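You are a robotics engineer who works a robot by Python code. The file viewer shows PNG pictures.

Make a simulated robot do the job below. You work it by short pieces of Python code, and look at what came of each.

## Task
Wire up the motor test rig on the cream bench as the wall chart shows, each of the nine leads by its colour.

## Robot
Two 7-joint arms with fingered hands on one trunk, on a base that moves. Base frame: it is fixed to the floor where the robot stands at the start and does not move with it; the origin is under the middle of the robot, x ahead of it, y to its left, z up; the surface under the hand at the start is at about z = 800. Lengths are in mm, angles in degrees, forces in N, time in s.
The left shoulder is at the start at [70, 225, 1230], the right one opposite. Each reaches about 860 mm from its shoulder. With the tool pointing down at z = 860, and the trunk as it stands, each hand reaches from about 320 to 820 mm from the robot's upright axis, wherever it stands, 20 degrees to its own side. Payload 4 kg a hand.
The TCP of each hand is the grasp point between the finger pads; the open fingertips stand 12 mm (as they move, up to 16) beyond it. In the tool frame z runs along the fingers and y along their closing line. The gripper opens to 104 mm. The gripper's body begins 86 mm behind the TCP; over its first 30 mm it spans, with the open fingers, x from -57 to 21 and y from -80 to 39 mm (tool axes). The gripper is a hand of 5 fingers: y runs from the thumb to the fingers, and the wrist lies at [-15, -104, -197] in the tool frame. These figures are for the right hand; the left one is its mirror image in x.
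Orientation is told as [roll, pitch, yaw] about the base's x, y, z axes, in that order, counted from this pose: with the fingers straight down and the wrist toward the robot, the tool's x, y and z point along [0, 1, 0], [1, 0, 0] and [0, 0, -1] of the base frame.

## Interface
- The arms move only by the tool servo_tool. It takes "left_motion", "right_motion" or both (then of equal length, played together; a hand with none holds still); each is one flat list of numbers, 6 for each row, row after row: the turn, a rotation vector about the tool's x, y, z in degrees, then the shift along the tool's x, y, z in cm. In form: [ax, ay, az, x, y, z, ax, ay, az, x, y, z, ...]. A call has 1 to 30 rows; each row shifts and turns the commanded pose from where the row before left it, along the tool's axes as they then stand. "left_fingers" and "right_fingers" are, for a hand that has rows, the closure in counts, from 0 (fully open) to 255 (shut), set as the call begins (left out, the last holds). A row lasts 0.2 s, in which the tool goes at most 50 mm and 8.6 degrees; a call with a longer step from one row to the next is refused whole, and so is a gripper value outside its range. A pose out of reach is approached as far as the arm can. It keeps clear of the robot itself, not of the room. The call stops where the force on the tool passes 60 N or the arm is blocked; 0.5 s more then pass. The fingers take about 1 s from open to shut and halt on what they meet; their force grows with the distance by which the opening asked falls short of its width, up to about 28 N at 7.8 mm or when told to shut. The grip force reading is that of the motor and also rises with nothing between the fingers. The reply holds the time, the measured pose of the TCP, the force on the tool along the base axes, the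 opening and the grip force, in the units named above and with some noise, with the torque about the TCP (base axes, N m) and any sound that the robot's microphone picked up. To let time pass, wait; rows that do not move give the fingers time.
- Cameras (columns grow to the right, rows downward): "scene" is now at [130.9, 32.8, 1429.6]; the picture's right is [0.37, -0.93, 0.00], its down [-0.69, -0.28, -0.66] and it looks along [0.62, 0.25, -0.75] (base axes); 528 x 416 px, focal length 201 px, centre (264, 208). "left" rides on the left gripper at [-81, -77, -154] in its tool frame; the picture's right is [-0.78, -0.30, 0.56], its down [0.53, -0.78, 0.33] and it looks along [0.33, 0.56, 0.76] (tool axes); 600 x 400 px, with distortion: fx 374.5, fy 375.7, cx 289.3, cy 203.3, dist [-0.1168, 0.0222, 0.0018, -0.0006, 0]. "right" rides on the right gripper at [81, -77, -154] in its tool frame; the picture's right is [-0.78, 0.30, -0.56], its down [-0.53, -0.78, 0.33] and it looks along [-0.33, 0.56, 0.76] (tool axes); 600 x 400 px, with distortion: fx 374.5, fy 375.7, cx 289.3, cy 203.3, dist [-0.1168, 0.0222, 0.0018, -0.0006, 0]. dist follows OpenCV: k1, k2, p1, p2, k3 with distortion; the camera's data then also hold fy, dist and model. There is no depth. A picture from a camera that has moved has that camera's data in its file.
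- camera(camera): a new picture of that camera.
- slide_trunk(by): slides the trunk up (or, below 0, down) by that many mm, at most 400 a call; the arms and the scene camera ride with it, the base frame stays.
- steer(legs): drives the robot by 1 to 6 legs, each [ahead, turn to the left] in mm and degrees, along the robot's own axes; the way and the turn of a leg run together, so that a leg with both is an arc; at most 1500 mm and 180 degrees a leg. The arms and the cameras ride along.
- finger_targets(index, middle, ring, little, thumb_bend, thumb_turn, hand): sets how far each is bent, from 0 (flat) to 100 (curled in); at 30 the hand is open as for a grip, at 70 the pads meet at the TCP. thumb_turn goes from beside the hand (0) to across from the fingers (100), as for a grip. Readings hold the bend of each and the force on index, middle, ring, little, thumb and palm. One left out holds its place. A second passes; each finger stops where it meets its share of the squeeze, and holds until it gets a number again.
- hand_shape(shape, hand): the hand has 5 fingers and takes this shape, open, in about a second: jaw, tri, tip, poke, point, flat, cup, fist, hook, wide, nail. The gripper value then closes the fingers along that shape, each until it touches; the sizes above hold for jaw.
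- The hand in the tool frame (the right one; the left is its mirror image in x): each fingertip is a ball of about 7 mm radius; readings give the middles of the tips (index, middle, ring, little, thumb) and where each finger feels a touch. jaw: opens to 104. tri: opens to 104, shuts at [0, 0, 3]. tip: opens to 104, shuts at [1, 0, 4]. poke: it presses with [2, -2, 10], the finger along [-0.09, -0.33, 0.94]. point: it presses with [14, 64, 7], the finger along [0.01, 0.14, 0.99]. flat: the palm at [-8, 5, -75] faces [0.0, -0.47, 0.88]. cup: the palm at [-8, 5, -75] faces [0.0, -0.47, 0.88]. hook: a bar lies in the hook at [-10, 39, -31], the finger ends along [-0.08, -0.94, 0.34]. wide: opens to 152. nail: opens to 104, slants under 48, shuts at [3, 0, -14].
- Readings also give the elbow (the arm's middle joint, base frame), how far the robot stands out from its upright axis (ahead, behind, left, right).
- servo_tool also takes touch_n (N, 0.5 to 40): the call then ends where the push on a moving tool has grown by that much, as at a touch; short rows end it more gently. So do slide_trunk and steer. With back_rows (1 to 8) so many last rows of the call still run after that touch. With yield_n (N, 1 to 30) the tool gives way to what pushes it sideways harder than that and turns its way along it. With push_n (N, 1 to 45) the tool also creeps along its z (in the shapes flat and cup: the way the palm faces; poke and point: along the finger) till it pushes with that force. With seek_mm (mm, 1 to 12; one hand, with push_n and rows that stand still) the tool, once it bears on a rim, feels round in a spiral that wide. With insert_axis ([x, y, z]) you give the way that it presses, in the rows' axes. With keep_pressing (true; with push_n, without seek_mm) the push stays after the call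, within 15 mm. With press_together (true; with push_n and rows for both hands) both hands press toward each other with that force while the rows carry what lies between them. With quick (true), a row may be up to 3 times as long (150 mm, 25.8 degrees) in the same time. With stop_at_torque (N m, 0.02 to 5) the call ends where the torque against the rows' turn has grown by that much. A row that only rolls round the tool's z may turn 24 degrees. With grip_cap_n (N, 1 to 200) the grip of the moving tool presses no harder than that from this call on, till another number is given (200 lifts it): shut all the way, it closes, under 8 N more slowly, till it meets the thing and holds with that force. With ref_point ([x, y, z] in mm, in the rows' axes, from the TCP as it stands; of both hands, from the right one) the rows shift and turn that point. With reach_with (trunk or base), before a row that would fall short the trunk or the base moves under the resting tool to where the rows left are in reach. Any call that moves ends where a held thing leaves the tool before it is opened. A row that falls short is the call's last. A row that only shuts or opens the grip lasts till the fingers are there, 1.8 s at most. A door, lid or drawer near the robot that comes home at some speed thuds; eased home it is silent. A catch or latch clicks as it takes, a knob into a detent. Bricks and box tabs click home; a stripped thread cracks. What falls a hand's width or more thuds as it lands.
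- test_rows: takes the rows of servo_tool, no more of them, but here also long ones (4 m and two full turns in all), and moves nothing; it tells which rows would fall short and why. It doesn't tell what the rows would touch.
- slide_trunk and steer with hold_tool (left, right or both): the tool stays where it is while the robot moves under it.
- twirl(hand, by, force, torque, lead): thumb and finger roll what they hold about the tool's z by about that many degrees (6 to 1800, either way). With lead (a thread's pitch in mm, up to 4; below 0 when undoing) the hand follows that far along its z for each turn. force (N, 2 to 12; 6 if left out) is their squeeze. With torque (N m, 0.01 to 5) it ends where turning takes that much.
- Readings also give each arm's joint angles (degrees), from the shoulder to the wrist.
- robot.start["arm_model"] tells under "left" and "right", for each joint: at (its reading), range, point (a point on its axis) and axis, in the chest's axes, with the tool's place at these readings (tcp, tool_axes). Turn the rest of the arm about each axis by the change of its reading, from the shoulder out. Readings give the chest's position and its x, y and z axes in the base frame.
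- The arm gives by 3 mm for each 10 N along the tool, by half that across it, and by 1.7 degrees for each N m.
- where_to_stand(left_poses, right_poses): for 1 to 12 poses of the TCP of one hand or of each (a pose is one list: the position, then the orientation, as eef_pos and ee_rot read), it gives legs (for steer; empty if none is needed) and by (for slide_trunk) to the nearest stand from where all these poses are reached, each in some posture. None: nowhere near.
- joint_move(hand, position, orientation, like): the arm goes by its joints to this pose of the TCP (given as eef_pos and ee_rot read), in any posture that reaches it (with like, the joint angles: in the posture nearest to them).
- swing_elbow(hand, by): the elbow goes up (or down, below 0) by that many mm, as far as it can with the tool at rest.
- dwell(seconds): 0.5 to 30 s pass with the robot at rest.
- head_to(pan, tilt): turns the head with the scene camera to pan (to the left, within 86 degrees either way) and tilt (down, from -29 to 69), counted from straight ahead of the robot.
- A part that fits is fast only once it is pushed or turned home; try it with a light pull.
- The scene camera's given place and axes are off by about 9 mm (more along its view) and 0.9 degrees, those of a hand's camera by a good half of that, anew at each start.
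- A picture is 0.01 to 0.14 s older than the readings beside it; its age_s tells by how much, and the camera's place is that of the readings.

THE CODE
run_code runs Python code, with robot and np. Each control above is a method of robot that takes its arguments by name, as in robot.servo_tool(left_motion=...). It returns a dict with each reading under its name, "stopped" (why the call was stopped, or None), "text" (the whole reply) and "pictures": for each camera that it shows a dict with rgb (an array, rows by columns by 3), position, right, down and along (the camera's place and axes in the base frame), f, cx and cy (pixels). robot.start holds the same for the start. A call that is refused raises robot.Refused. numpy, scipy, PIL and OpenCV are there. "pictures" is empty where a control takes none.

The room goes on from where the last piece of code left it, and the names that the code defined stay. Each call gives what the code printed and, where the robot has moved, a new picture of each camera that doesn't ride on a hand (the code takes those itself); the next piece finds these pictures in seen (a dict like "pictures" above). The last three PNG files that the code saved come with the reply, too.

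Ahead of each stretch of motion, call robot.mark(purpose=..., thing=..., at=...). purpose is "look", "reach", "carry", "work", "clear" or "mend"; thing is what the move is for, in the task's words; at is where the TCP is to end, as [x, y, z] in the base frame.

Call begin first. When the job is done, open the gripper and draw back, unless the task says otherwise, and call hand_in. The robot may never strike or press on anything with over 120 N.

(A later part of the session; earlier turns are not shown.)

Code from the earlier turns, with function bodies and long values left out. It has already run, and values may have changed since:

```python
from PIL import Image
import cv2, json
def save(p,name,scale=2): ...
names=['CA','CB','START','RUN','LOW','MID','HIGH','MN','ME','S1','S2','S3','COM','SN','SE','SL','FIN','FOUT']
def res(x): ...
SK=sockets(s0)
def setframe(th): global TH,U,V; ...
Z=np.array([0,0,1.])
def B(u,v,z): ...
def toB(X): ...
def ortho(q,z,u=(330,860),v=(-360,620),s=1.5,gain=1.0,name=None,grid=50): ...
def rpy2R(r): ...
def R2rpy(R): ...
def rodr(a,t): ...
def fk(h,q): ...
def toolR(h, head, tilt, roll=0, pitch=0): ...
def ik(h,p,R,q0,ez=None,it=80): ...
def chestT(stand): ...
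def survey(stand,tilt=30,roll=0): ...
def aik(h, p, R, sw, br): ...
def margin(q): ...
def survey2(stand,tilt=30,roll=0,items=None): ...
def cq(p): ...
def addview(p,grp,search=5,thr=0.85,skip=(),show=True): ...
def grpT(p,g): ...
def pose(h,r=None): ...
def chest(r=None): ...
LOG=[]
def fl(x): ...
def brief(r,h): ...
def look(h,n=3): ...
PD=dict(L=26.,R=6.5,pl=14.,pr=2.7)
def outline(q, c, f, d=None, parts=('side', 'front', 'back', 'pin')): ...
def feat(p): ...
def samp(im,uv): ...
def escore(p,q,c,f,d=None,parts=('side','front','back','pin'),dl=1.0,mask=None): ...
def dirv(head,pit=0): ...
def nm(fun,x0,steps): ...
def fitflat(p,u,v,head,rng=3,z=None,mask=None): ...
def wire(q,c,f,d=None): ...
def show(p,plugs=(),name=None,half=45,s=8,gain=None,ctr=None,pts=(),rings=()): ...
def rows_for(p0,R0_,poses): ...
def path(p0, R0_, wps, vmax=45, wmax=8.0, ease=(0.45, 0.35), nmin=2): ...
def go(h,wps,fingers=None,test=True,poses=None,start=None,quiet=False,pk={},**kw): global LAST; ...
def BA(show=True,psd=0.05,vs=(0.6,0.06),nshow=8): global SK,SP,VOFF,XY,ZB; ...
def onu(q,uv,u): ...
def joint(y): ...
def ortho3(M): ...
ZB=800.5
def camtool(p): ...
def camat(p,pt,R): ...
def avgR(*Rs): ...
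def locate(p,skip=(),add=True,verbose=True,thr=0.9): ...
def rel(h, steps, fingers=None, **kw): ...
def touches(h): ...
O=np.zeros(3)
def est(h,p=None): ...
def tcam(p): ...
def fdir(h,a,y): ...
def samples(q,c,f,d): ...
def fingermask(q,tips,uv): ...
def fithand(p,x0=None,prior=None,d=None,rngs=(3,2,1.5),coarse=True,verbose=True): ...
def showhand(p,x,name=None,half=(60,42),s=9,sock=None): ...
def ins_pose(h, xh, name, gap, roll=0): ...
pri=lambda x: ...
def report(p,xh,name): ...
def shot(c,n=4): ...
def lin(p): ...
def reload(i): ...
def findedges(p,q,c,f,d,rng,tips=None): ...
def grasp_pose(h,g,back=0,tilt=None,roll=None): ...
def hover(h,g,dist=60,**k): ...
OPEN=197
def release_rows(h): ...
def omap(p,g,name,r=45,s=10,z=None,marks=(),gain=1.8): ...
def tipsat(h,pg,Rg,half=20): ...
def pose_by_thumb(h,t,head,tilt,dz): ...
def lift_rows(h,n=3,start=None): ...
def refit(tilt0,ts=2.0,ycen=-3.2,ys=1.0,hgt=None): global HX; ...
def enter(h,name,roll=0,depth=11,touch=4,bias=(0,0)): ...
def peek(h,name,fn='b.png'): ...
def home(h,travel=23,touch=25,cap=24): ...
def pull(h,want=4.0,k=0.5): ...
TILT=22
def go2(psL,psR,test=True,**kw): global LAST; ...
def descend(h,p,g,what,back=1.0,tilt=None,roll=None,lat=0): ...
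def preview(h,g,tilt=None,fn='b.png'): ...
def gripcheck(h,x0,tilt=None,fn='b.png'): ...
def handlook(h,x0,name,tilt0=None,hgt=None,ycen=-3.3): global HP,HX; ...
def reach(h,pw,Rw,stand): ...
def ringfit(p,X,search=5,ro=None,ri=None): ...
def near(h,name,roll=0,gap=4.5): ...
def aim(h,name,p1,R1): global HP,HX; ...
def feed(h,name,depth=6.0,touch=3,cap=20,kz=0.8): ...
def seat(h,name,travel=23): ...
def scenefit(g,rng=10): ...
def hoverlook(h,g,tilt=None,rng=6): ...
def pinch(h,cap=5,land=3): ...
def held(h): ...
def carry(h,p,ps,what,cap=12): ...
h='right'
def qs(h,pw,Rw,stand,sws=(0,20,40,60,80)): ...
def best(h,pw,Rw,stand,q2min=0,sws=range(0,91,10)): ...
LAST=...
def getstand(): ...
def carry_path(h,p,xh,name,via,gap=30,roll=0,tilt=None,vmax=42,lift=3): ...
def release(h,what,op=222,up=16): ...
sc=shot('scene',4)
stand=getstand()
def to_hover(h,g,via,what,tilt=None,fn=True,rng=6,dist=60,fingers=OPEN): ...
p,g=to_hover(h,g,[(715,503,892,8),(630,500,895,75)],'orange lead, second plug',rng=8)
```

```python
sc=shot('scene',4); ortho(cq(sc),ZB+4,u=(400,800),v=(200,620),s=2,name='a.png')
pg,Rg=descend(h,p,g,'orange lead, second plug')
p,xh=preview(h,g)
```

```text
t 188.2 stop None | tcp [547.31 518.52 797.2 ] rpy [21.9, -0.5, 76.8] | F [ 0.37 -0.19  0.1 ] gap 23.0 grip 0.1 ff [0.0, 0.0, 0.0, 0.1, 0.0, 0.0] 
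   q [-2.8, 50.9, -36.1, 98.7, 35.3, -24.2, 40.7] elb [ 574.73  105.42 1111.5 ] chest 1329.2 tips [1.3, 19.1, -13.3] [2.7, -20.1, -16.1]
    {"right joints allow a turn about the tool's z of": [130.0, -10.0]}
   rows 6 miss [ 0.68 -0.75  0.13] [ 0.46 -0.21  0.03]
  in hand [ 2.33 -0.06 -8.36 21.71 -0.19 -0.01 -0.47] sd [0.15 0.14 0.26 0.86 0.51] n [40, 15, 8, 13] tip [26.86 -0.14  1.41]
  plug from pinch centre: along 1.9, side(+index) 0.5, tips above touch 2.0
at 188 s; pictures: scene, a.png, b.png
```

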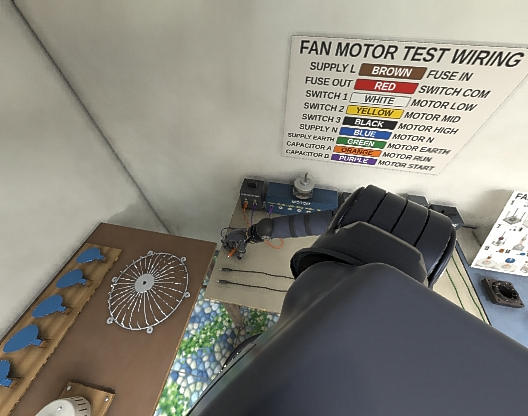

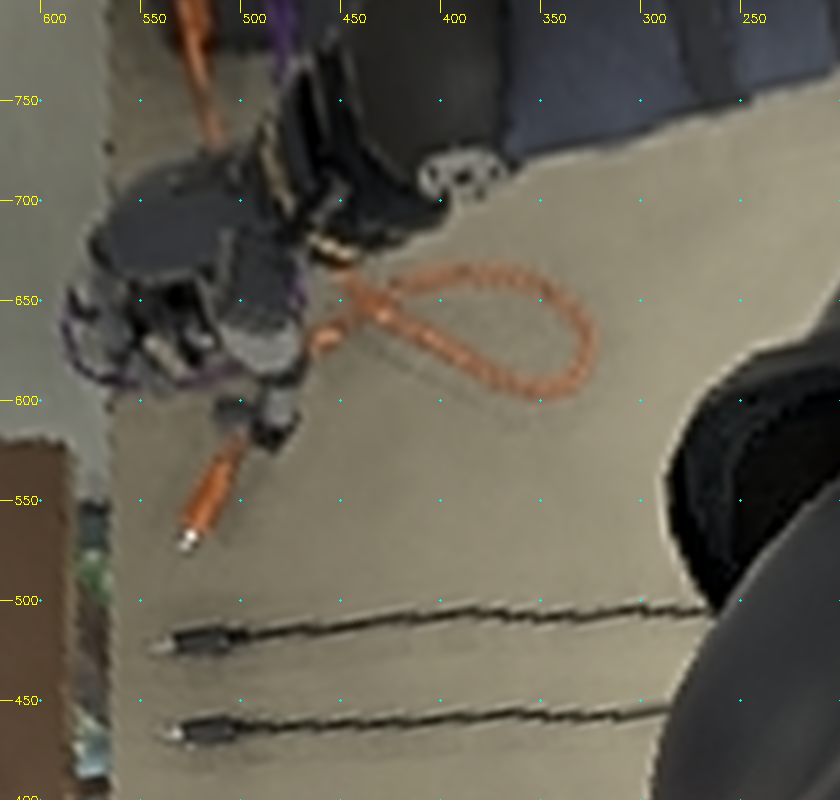

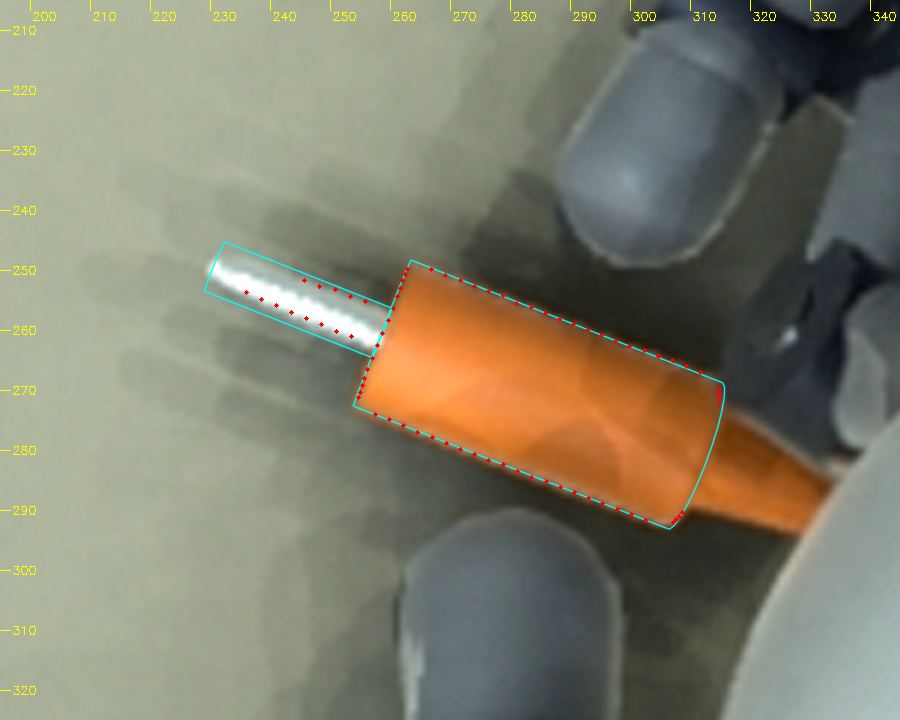

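```python
pinch(h); p,xh,HG=gripcheck(h,[3,-3,-11,22,0]); print(held(h))
ps=carry_path(h,p,xh,'RUN',[(560,480,885,118),(610,400,890,60,3)],roll=6)
```

```text
landed z 794.9 F -0.2
   touch 4 [-2.5, -22.3, -7.5] z 800.7
t 191.0 stop None | tcp [546.83 517.81 792.8 ] rpy [21.9, -0.5, 76.7] | F [ 0.73 -0.8   2.3 ] gap 7.5 grip 5.6 ff [5.2, 0.0, 0.0, 0.0, 6.0, 0.0] 
   q [-2.6, 50.5, -36.5, 97.7, 35.4, -23.7, 40.3] elb [ 573.16  108.27 1112.3 ] chest 1329.0 tips [4.0, 8.4, -14.4] [3.0, -13.5, -16.6]
    {"right joints allow a turn about the tool's z of": [130.0, -10.0], 'right_touch': [[3.3, 5.2, -13.6], None, None, None, [2.2, -8.4, -14.0]]}
   touch 0 [3.3, 5.2, -13.6] z 806.7
   touch 4 [2.2, -8.4, -14.0] z 806.5
  in hand [  4.34  -2.03 -12.04  21.84  -0.83  -0.04  -0.5 ] sd [0.57 0.49 0.94 2.02 1.01] n [26, 15, 8, 16] tip [28.84 -2.42 -2.22]
  axis over bench 5.5 height over TCP if on bench 13.3
True
25 every row is in reach
at 191 s; pictures: scene, b.png
```

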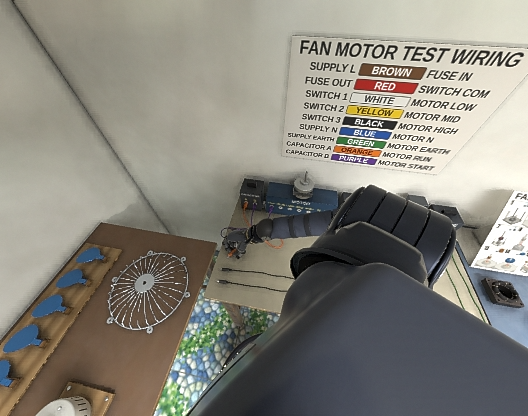

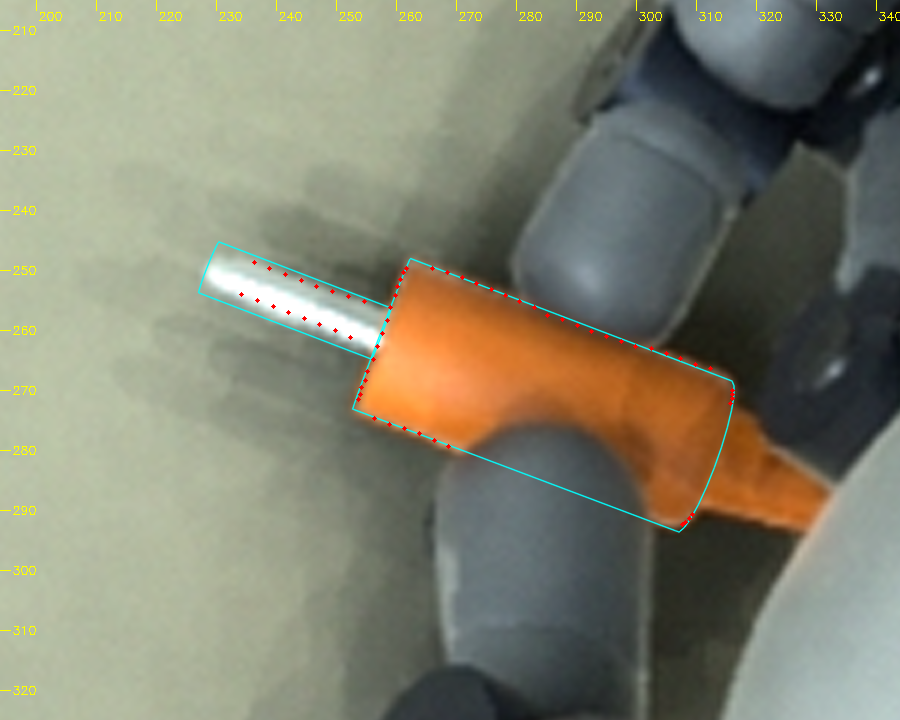

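```python
carry(h,p,ps,'orange lead to MOTOR RUN')
p,xh=handlook(h,xh,'RUN',hgt=HG-0.3)
```

```text
t 196.5 stop None | tcp [720.47 357.17 835.8 ] rpy [21.7, 5.5, -77.1] | F [-0.14 -0.17 -0.3 ] gap 4.8 grip 12.1 ff [10.2, 0.0, 0.0, 0.0, 10.2, 0.0] 
   q [2.4, 7.4, 15.8, 92.8, -30.5, -105.9, 136.4] elb [ 416.11  226.11 1003.2 ] chest 1329.3 tips [4.9, 8.5, -13.8] [2.7, -13.4, -15.7]
    {"right joints allow a turn about the tool's z of": [170.0, -360.0], 'right_touch': [[3.8, 4.5, -12.1], None, None, None, [3.7, -8.0, -11.8]]}
   rows 25 miss [ 0.92  0.07 -0.45] [-0.53  0.1   0.12]
   touch 0 [3.8, 4.5, -12.1] z 848.0
   touch 4 [3.7, -8.0, -11.8] z 848.8
  rings ['RUN', 'LOW', 'MID', 'HIGH'] shift [ 0.06  0.65 -0.05] rot [-0.01 -0.    0.  ] res 0.09
  in hand [  7.46  -5.16 -15.17  26.35   2.46  -0.08  -0.25] sd [0.57 0.61 1.23 3.05 1.42] n [26, 12, 2, 15] tip [31.1  -4.02 -3.46]
  in hand [  6.36  -3.55 -11.84  23.55   1.06   0.    -0.2 ] sd [0.32 0.35 0.7  1.83 0.94] n [26, 12, 2, 16] tip [30.55 -3.06 -1.3 ]
  tip-socket (u,v,z) [-27.33   1.89  -0.74] yaw -1.6 pitch -2.0
at 197 s; pictures: scene, a.png
```

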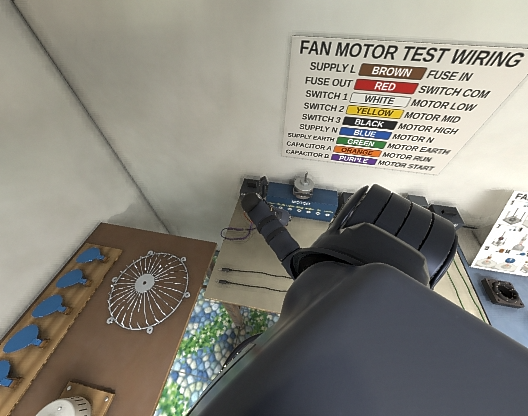

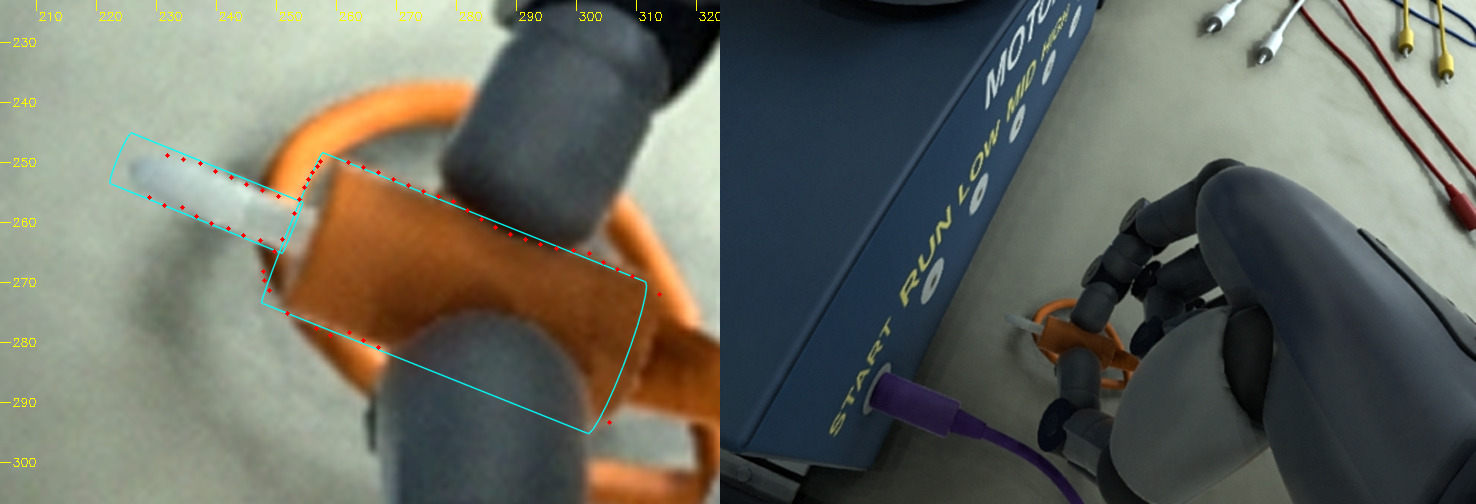

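```python
im=np.clip(p['rgb']*1.5,0,255).astype(np.uint8); Image.fromarray(cv2.resize(im[150:400,150:450],None,fx=4,fy=4,interpolation=cv2.INTER_CUBIC)).save('a.png')
sc=shot('scene',4); ortho(cq(sc),ZB+4,u=(400,800),v=(200,620),s=2,name='b.png')
```

```text
at 197 s; pictures: a.png, b.png
```

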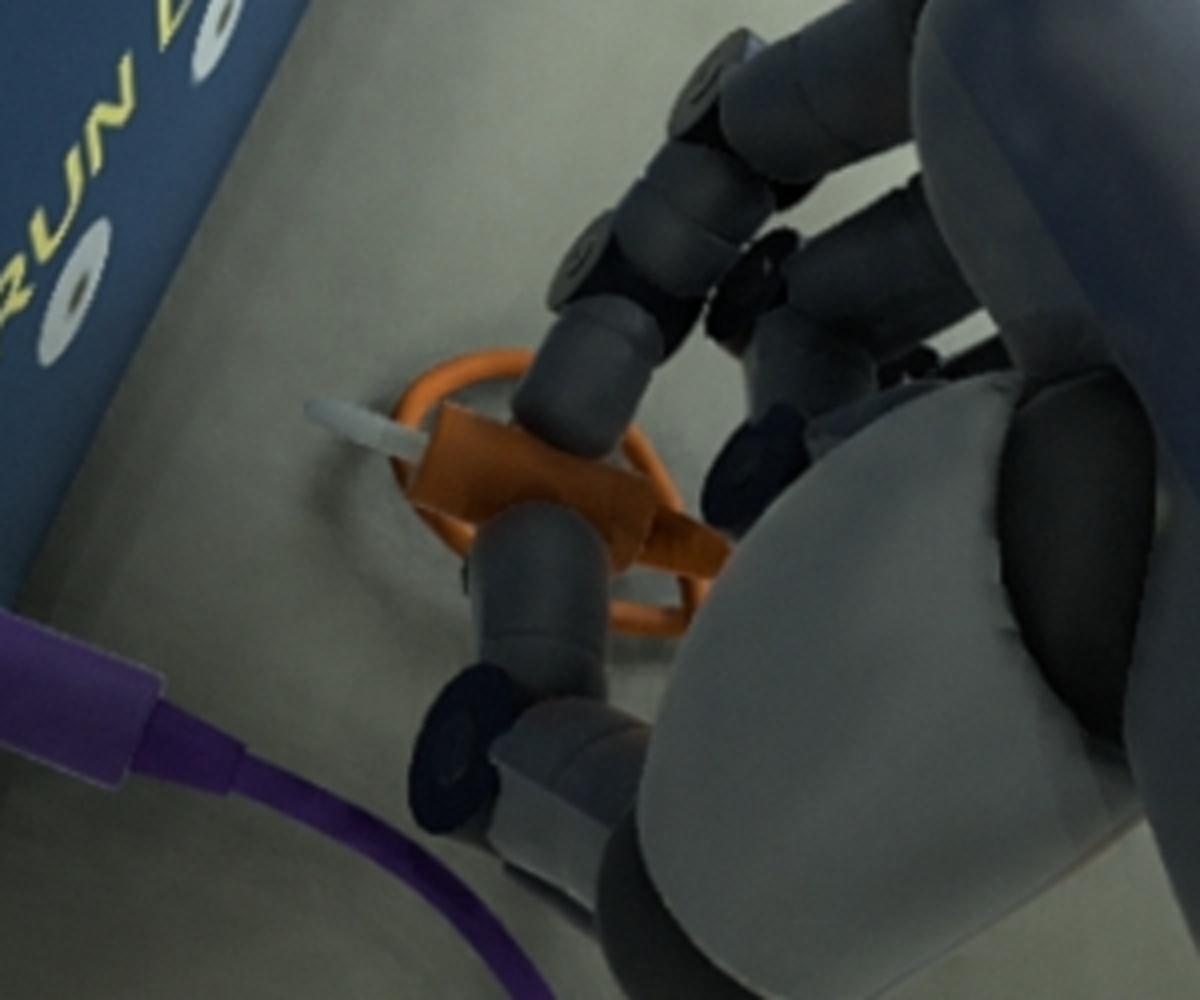

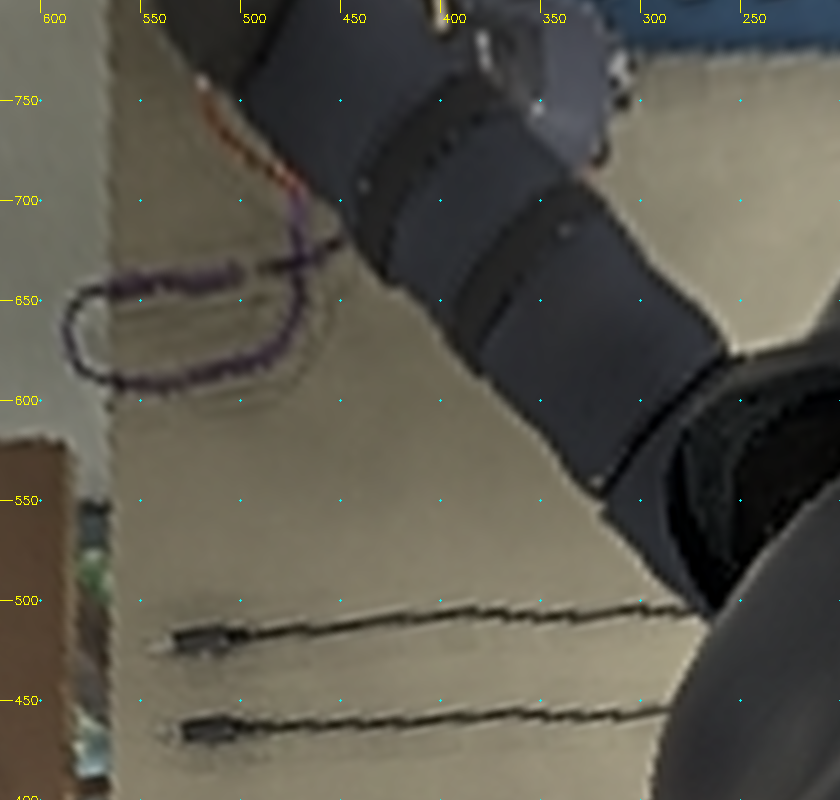

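```python
HX=HX.copy(); HX[:3]-=fdir(h,HX[3],HX[4])*1.8
HX=refit(22,hgt=HG-0.3,ycen=-3.3,ys=1.5); HX=refit(22,hgt=HG-0.3,ycen=-3.3,ys=1.5); report(HP,HX,'RUN'); showhand(HP,HX,'a.png',s=8);
```

```text
in hand [  4.74  -3.57 -12.42  22.35   0.63   0.02  -0.17] sd [0.32 0.32 0.63 1.6  0.82] n [25, 15, 3, 15] tip [29.16 -3.28 -2.38]
  in hand [  4.73  -3.55 -12.42  22.44   0.55   0.01  -0.17] sd [0.32 0.33 0.63 1.61 0.82] n [24, 15, 3, 16] tip [29.13 -3.3  -2.35]
  tip-socket (u,v,z) [-29.04   2.1   -0.26] yaw -1.2 pitch -0.8
at 197 s; pictures: a.png
```

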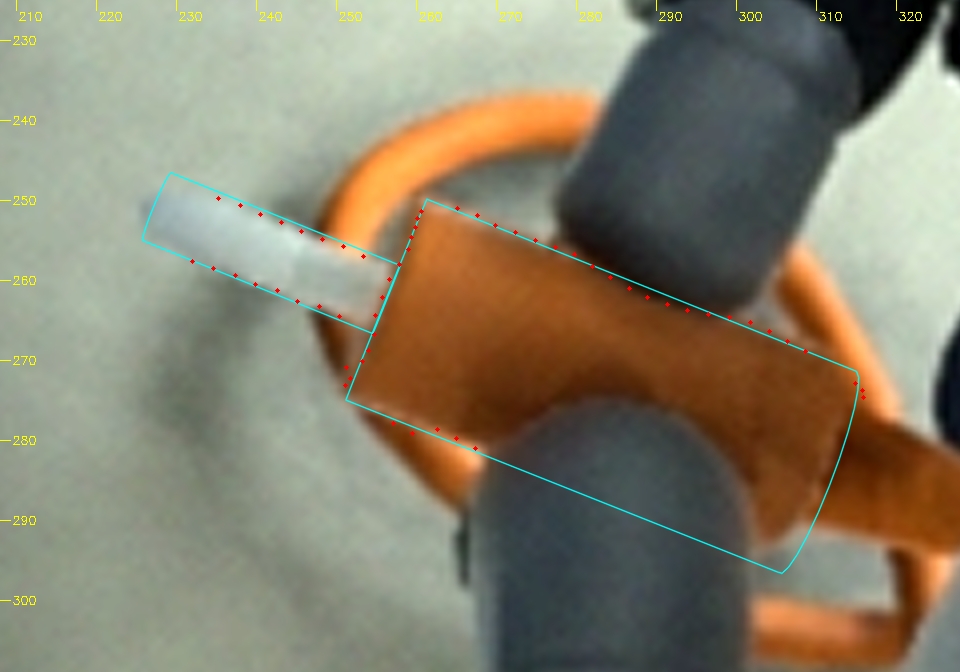

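```python
robot.mark(purpose='work',thing='orange lead into MOTOR RUN',at=fl(ins_pose(h,HX,'RUN',-13.6,6)[0]))
d=near(h,'RUN',roll=6); brief(LAST,h); save(HP,'a.png',2)
```

```text
readings-commanded [-0.68 -0.84  0.67] ring (array([0.9 , 0.59]), np.float64(0.91)) shift [ 0.42 -0.07  0.07]
  in hand [  4.88  -3.74 -12.42  22.47   1.89   0.01  -0.15] sd [0.14 0.16 0.27 0.68 0.53] n [26, 15, 4, 16] tip [29.26 -2.87 -2.34]
  tip-socket (u,v,z) [-4.39 -1.03  0.53] yaw -1.4 pitch -0.0
t 198.1 stop None | tcp [745.22 354.87 836.2 ] rpy [22.7, 5.9, -75.9] | F [-0.02 -0.1  -0.2 ] gap 4.8 grip 11.7 ff [10.3, 0.0, 0.0, 0.0, 10.3, 0.0] 
   q [3.6, 9.4, 17.2, 90.4, -29.4, -102.9, 135.4] elb [ 426.07  230.69 1004.7 ] chest 1329.3 tips [3.9, 8.5, -13.1] [2.7, -13.4, -15.7]
    {"right joints allow a turn about the tool's z of": [170.0, -360.0], 'right_touch': [[4.5, 4.5, -10.5], None, None, None, [3.9, -7.6, -11.6]]}
at 198 s; pictures: scene, b.png, a.png
```

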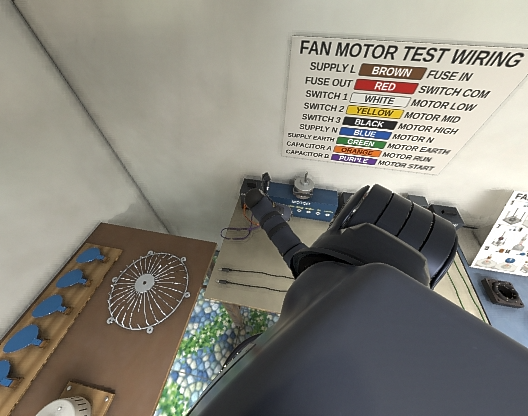

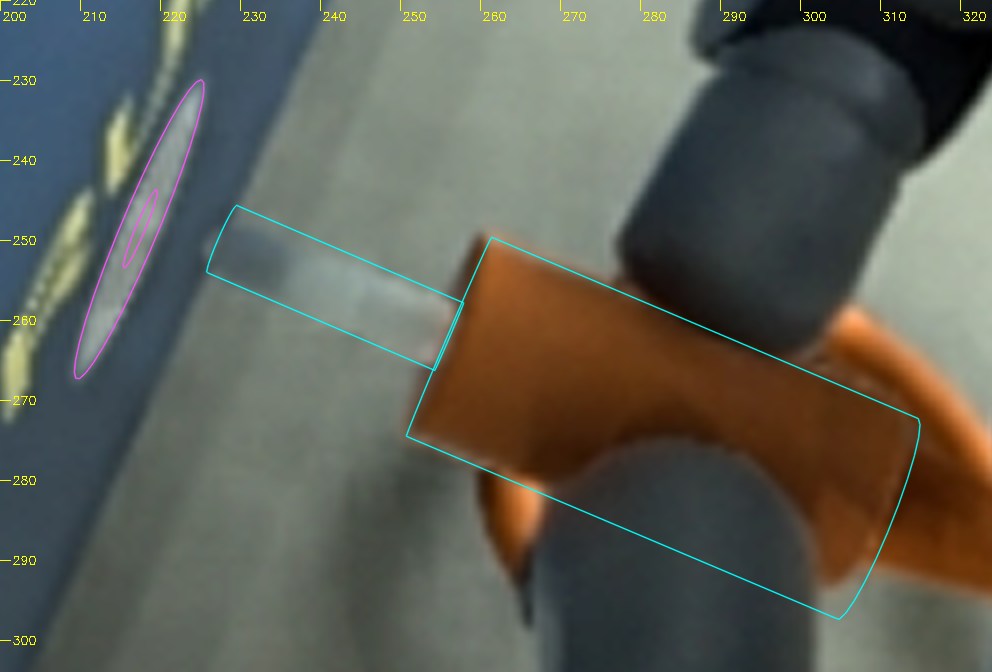

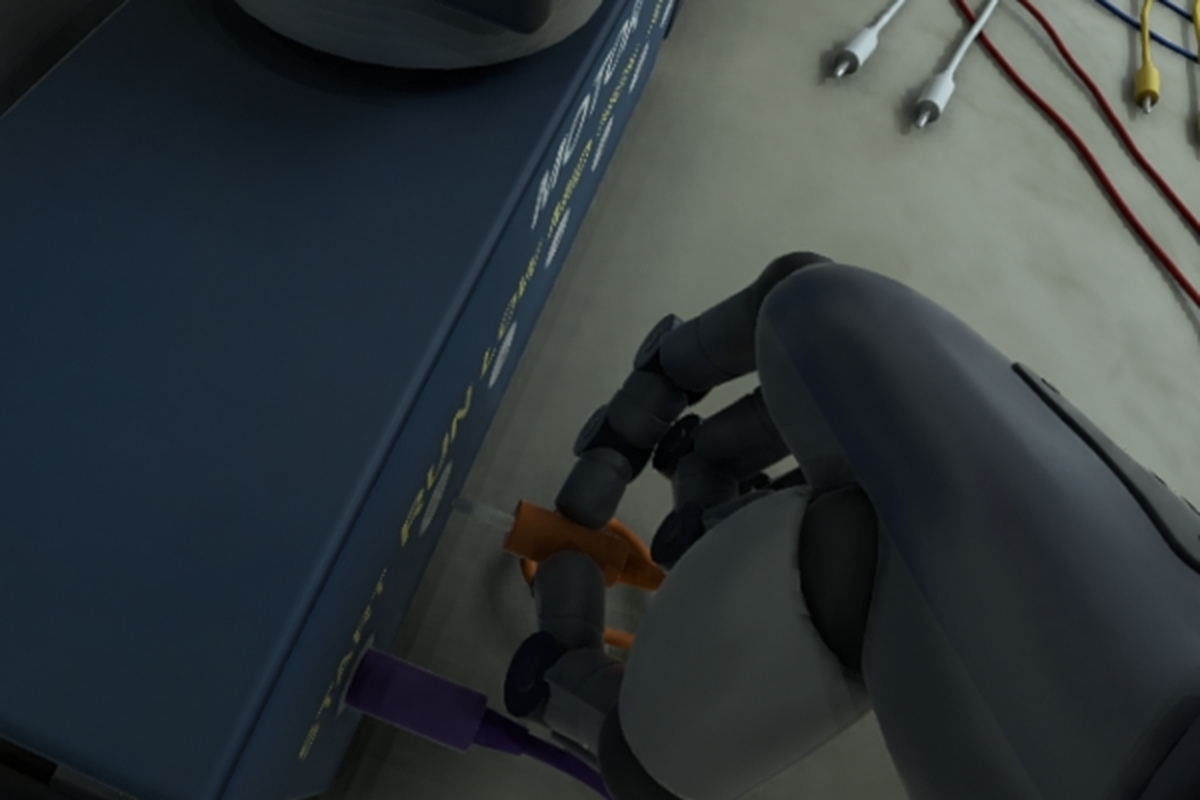

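```python
dd,slip=feed(h,'RUN')
```

```text
tip-socket (u,v,z) [-4.39 -1.03  0.53] yaw -1.4 pitch -0.0
t 200.3 stop stopped in row 7 (right hand): the force on the tool changed by as much as was asked; the commanded pose now lies on the row's line, as far along as the tool got | tcp [751.27 357.31 835.2 ] rpy [22.8, 6.0, -75.8] | F [-0.9   0.53  1.9 ] gap 3.6 grip 14.7 ff [13.9, 0.1, 0.0, 0.0, 14.3, 0.1] 
   q [4.5, 9.7, 17.4, 89.1, -29.4, -102.3, 135.2] elb [ 435.63  226.83 1004.4 ] chest 1329.3 tips [3.9, 8.5, -13.1] [3.6, -12.4, -14.8]
    {"right joints allow a turn about the tool's z of": [170.0, -360.0], 'stopped in row 7 (right hand)': "the force on the tool changed by as much as was asked; the commanded pose now lies on the row's line, as far along as the tool got", 'right_touch': [[3.1, 3.0, -10.7], None, None, None, [4.6, -7.8, -13.0]]}
   rows 7 miss [-4.35  1.38 -0.56] [ 0.12 -0.07  0.09]
   touch 0 [3.1, 3.0, -10.7] z 845.9
   touch 4 [4.6, -7.8, -13.0] z 849.7
  in hand [  5.07  -3.67 -12.06  21.88   3.89  -0.05  -0.22] sd [0.23 0.25 0.47 0.96 0.68] n [25, 15, 6, 14] tip [29.51 -1.88 -2.24]
  tip-socket (u,v,z) [ 1.86 -0.11 -0.03] yaw -3.4 pitch 0.5
  slip in hand -0.3
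at 200 s; pictures: scene, b.png
```

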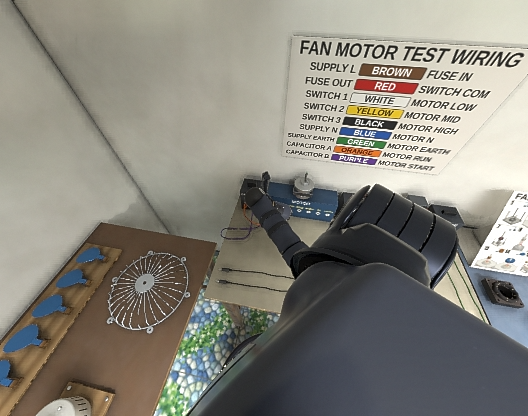

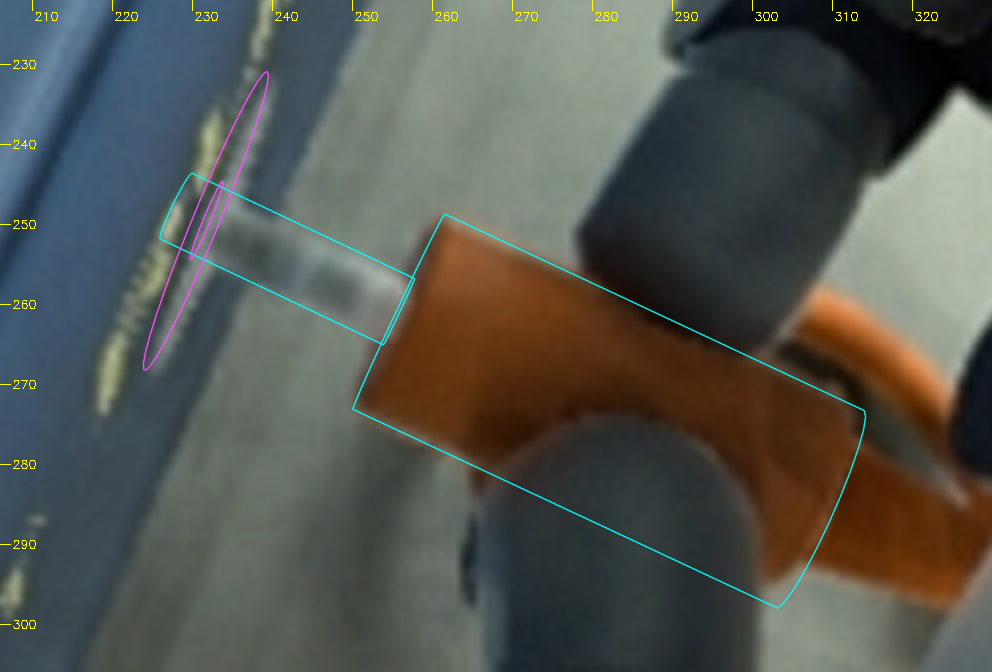

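```python
def more(h,name,d=3.3,touch=5,cap=22):
    r=rel(h,[(U*d/3,O)]*3,touch_n=touch,grip_cap_n=cap,fingers=255); touches(h)
    p=look(h,3); pt,R=locate(p,skip=names); xh=fithand(p,HX,prior=lambda x:[(x[2]-HX[2])/0.5,(x[3]-HX[3])/1]); dd=report(p,xh,name)
    slip=(HX[:3]-xh[:3])@fdir(h,HX[3],HX[4]); print('  slip in hand %.1f'%slip)
    show(p,[(pt+R@xh[:3],R@fdir(h,xh[3],xh[4]))],'b.png',ctr=(268 if h=='right' else 310,264),half=(62,42),rings=[SK[name]],s=8,gain=2.2); return dd,slip
dd,slip=more(h,'RUN')
```

```text
t 201.7 stop stopped in row 3 (right hand): the force on the tool changed by as much as was asked; the commanded pose now lies on the row's line, as far along as the tool got | tcp [752.19 356.88 835.2 ] rpy [22.7, 6.4, -75.8] | F [-0.39  0.92  0.9 ] gap 3.5 grip 21.7 ff [19.7, 0.1, 0.0, 0.1, 20.3, 0.0] 
   q [4.4, 9.8, 17.7, 89.2, -29.1, -102.0, 135.0] elb [ 435.63  226.83 1004.4 ] chest 1329.3 tips [3.9, 8.5, -13.1] [3.6, -12.4, -14.8]
    {"right joints allow a turn about the tool's z of": [170.0, -360.0], 'stopped in row 3 (right hand)': "the force on the tool changed by as much as was asked; the commanded pose now lies on the row's line, as far along as the tool got", 'right_touch': [[2.1, 2.4, -10.5], None, None, None, [4.0, -8.3, -11.6]]}
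   rows 3 miss [-2.38 -0.43  0.  ] [0.36 0.19 0.01]
   touch 0 [2.1, 2.4, -10.5] z 845.4
   touch 4 [4.0, -8.3, -11.6] z 848.3
  in hand [  4.62  -3.57 -12.01  21.65   3.06  -0.01  -0.33] sd [0.23 0.23 0.45 0.95 0.65] n [23, 15, 6, 13] tip [29.13 -2.15 -2.28]
  tip-socket (u,v,z) [ 2.24 -0.49 -0.03] yaw -2.6 pitch 0.7
  slip in hand 0.1
at 202 s; pictures: scene, b.png
```

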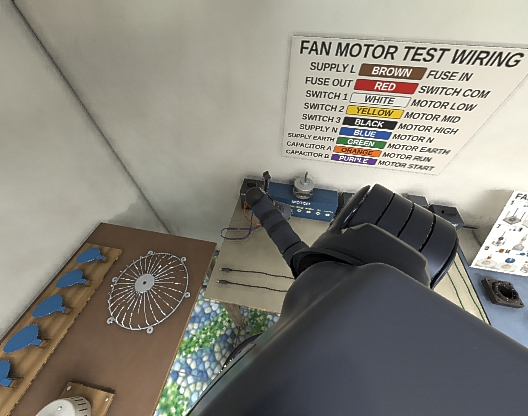

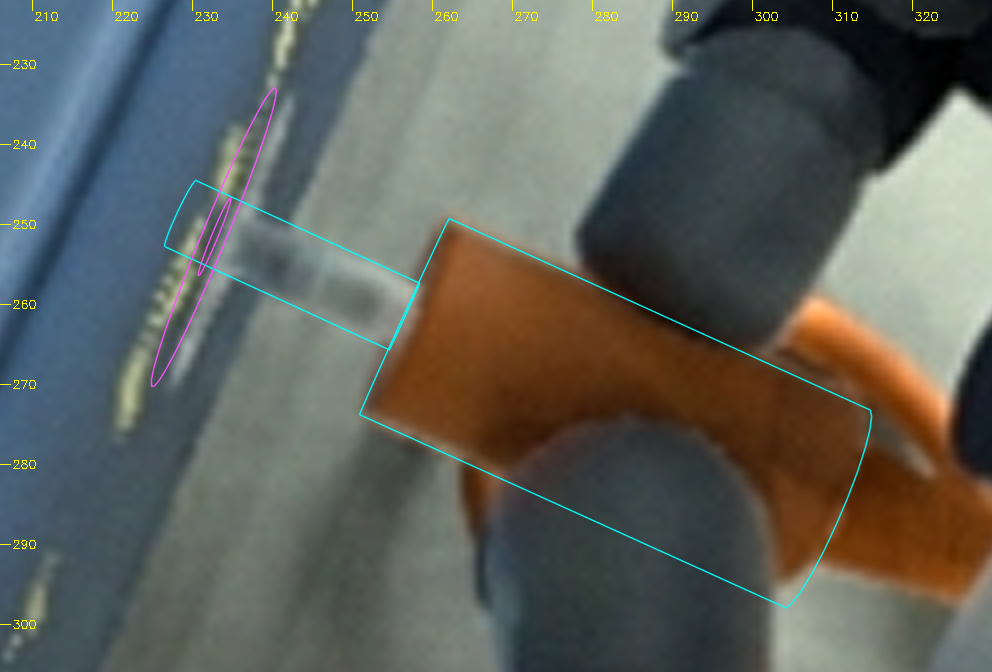

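```python
ok=seat(h,'RUN',24); print(ok); save(LOG[-1],'a.png',2)
```

```text
t 204.5 stop None | tcp [763.3  356.45 836.8 ] rpy [22.4, 6.4, -76.0] | F [-22.92  -0.72   2.8 ] gap 3.8 grip 23.5 ff [25.8, 0.0, 0.1, 0.0, 27.9, 0.0] 
   q [6.3, 10.9, 18.4, 86.3, -28.4, -101.3, 134.3] elb [ 443.32  235.66 1012.9 ] chest 1329.0 tips [3.9, 8.5, -13.1] [-0.5, -11.0, -15.9]
    {"right joints allow a turn about the tool's z of": [170.0, -360.0], 'right_touch': [[3.2, 4.0, -10.8], None, None, None, [0.3, -7.3, -12.2]]}
   rows 12 miss [-11.89  -0.43   1.6 ] [-0.07  0.29 -0.17]
   touch 0 [3.2, 4.0, -10.8] z 847.5
   touch 4 [0.3, -7.3, -12.2] z 848.9
False
at 205 s; pictures: scene, b.png, a.png
```

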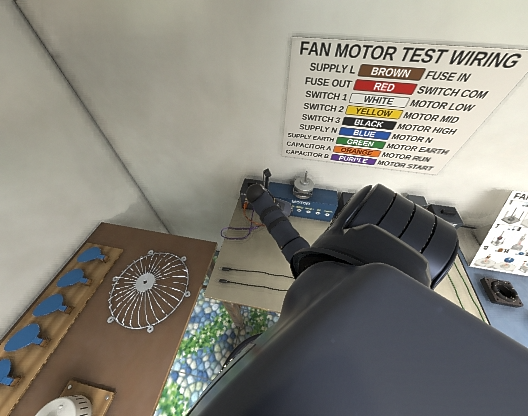

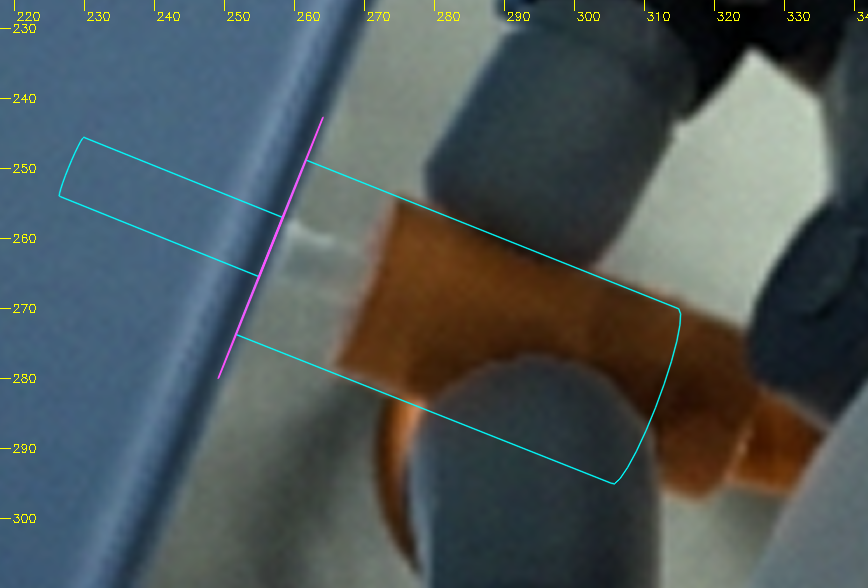

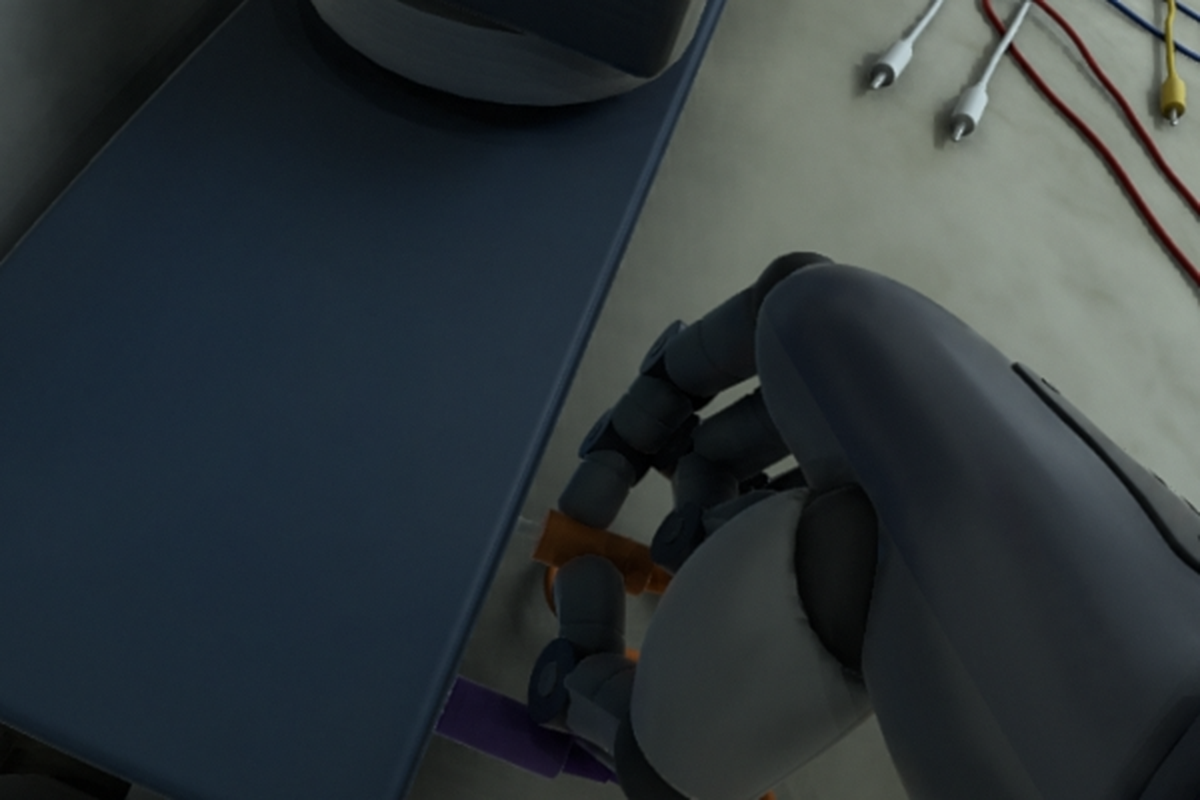

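```python
r=rel(h,[(U*0.5,O)]+[(U*1.6,O)]*5,touch_n=10,grip_cap_n=28,fingers=255); touches(h)
def seatlook(h,name):
    p=look(h,3); pt,R=locate(p,skip=names)
    show(p,[(SK[name]-U*PD['L']/2,U)],'b.png',ctr=(280 if h=='right' else 298,268),half=(62,42),rings=[SK[name]],s=7,gain=2.2); save(p,'a.png',2); return p
p=seatlook(h,'RUN')
```

```text
t 206.2 stop None | tcp [768.39 357.9  838.  ] rpy [22.3, 6.4, -76.0] | F [-30.88   0.39   5.8 ] gap 4.1 grip 28.1 ff [33.6, 0.0, 0.1, 0.0, 36.1, 0.0] 
   q [7.2, 11.5, 18.8, 85.0, -28.1, -100.8, 134.0] elb [ 451.23  238.99 1013.5 ] chest 1328.9 tips [3.9, 8.5, -13.1] [-3.0, -12.0, -17.3]
    {"right joints allow a turn about the tool's z of": [170.0, -360.0], 'right_touch': [[2.5, 3.4, -10.5], None, None, None, [-1.7, -5.9, -13.2]]}
   rows 6 miss [-3.42  1.44  1.2 ] [-0.02  0.1   0.01]
   touch 0 [2.5, 3.4, -10.5] z 848.2
   touch 4 [-1.7, -5.9, -13.2] z 850.2
at 206 s; pictures: scene, b.png, a.png
```

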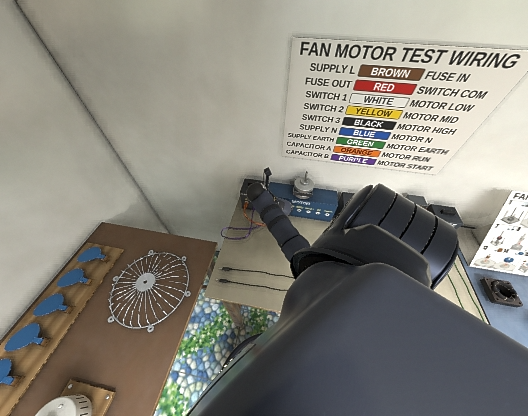

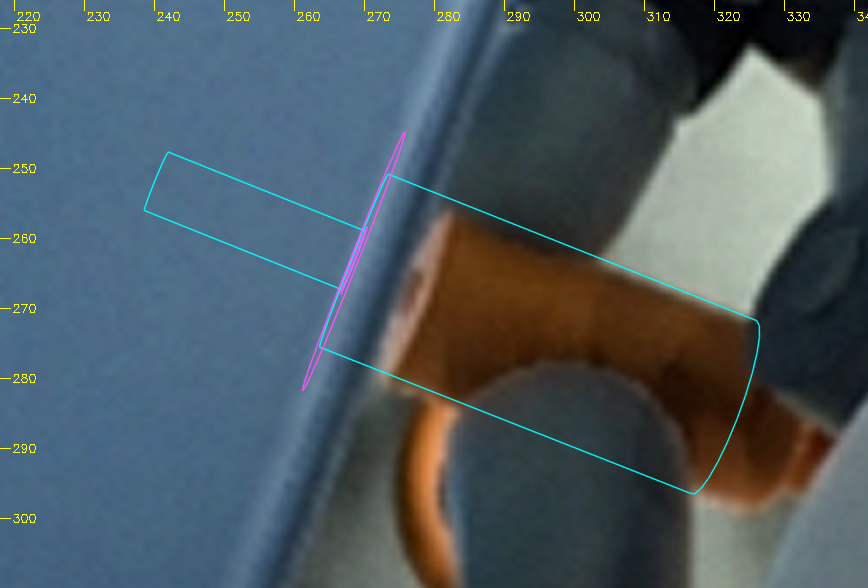

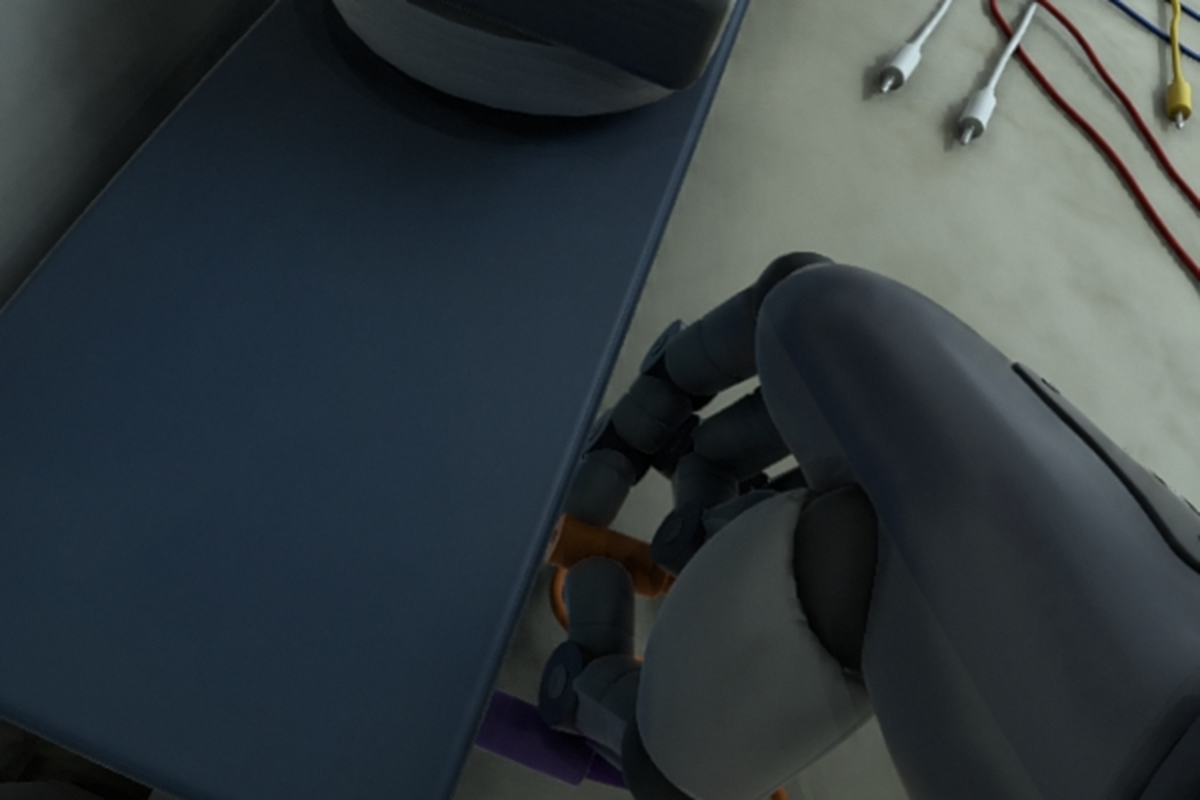

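```python
def wrench(h,name,r=None):
    r=r or LAST; pt,R=pose(h,r); F=np.array(r[h+'_ft_force']); T=np.array(r[h+'_ft_torque'])
    Tm=T+np.cross((pt-(SK[name]+U*4))/1000,F)
    print('  F',toB(F),'T about TCP',np.round(toB(T),3),'about the pin',np.round(toB(Tm),3),'tcp-socket',toB(pt-SK[name]))
np.set_printoptions(precision=3,suppress=True)
wrench(h,'RUN'); print(LAST['text'][:1800]); print(p['est'][0]-SK['RUN'],toB(p['est'][0]-SK['RUN']))
```

```text
F [-30.878   0.388   5.8  ] T about TCP [ 0.05  -0.259 -0.07 ] about the pin [ 0.055  0.151 -0.071] tcp-socket [ -7.099   0.106 -11.187]
time: 206.2
left_eef_pos: [-178.7, 739.9, 1227.4]
left_ee_rot: [-0.4, 0.2, 81.5]
left_ft_force: [-0.4, 0.1, 0.9]
left_ft_torque: [0.0, -0.03, -0.02]
left_finger_gap: 23.6
left_grip_force: 0.1
left_shape: nail
left_bend: [71.0, 93.0, 95.0, 96.0, 50.0, 100.0]
left_finger forces: [0.1, 0.0, 0.0, 0.0, 0.1, 0.0]
left_fingertips: [[-2.1, 19.4, -13.7], [8.7, -4.9, -48.6], [24.2, -6.6, -54.8], [36.7, -8.6, -61.6], [-2.3, -19.9, -15.6]]
left_joint angles: [67.8, 98.8, -44.4, 141.8, 81.5, -79.3, 53.5]
left_elbow: [-464.3, 485.5, 1357.3]
right_eef_pos: [662.4, 528.9, 838.0]
right_ee_rot: [22.3, 6.4, -76.0]
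right_ft_force: [-30.1, -6.9, 5.8]
right_ft_torque: [0.11, -0.24, -0.07]
right_finger_gap: 4.1
right_grip_force: 28.1
right_shape: nail
right_bend: [75.0, 100.0, 100.0, 100.0, 50.0, 100.0]
right_finger forces: [33.6, 0.0, 0.1, 0.0, 36.1, 0.0]
right_fingertips: [[3.9, 8.5, -13.1], [-8.3, -2.7, -58.6], [-24.3, -3.4, -65.1], [-37.9, -5.4, -71.1], [-3.0, -12.0, -17.3]]
right_touch: [[2.5, 3.4, -10.5], -, -, -, [-1.7, -5.9, -13.2]]
right_joint angles: [7.2, 11.5, 18.8, 85.0, -28.1, -100.8, 134.0]
right_elbow: [382.2, 338.6, 1013.5]
right joints allow a turn about the tool's z of: [170.0, -360.0]
trunk travel left (down, up): [-824.0, 116.0]
robot x, y, heading: [60.4, 296.8, 74.2]
stands out: [475.0, 270.0, 632.0, 543.0]
chest position: [52.7, 292.0, 1328.9]
chest axes: [[0.2708, 0.9626, 0.0026], [-0.9626, 0.2708, -0.0051], [-0.0056, -0.0011, 1.0]]
head pan, tilt: [-50.1, 51.9]
[ -7.141  -1.275 -11.449] [ -7.24    0.443 -11.449]
at 206 s; pictures: none, as the robot has not moved
```

```python
r=rel(h,[(Z*1.0+V*0.35,O)]*3+[(O,O)]); touches(h); wrench(h,'RUN'); p=seatlook(h,'RUN')
```

```text
t 207.1 stop None | tcp [770.797 356.797 837.6  ] rpy [22.2, 6.2, -76.2] | F [-25.189  -1.609  -0.3  ] gap 4.4 grip 28.2 ff [45.7, 0.0, 0.0, 0.1, 31.1, 0.0] 
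   q [7.5, 11.6, 18.8, 84.7, -28.2, -101.0, 133.9] elb [ 449.144  239.291 1010.3  ] chest 1328.2 tips [3.9, 8.5, -13.1] [-3.0, -12.0, -17.3]
    {"right joints allow a turn about the tool's z of": [170.0, -360.0], 'heard': 'snap', 'right_touch': [[4.2, 4.8, -10.3], None, None, None, [-1.3, -7.5, -13.5]]}
   rows 4 miss [ 2.409 -2.149 -3.4  ] [-0.218  0.048 -0.189]
   touch 0 [4.2, 4.8, -10.3] z 848.1
   touch 4 [-1.3, -7.5, -13.5] z 850.3
  F [-25.189  -1.609  -0.3  ] T about TCP [ 0.011 -0.209 -0.13 ] about the pin [-0.007  0.081 -0.141] tcp-socket [ -4.69   -0.992 -11.587]
at 207 s; pictures: scene, b.png, a.png
```

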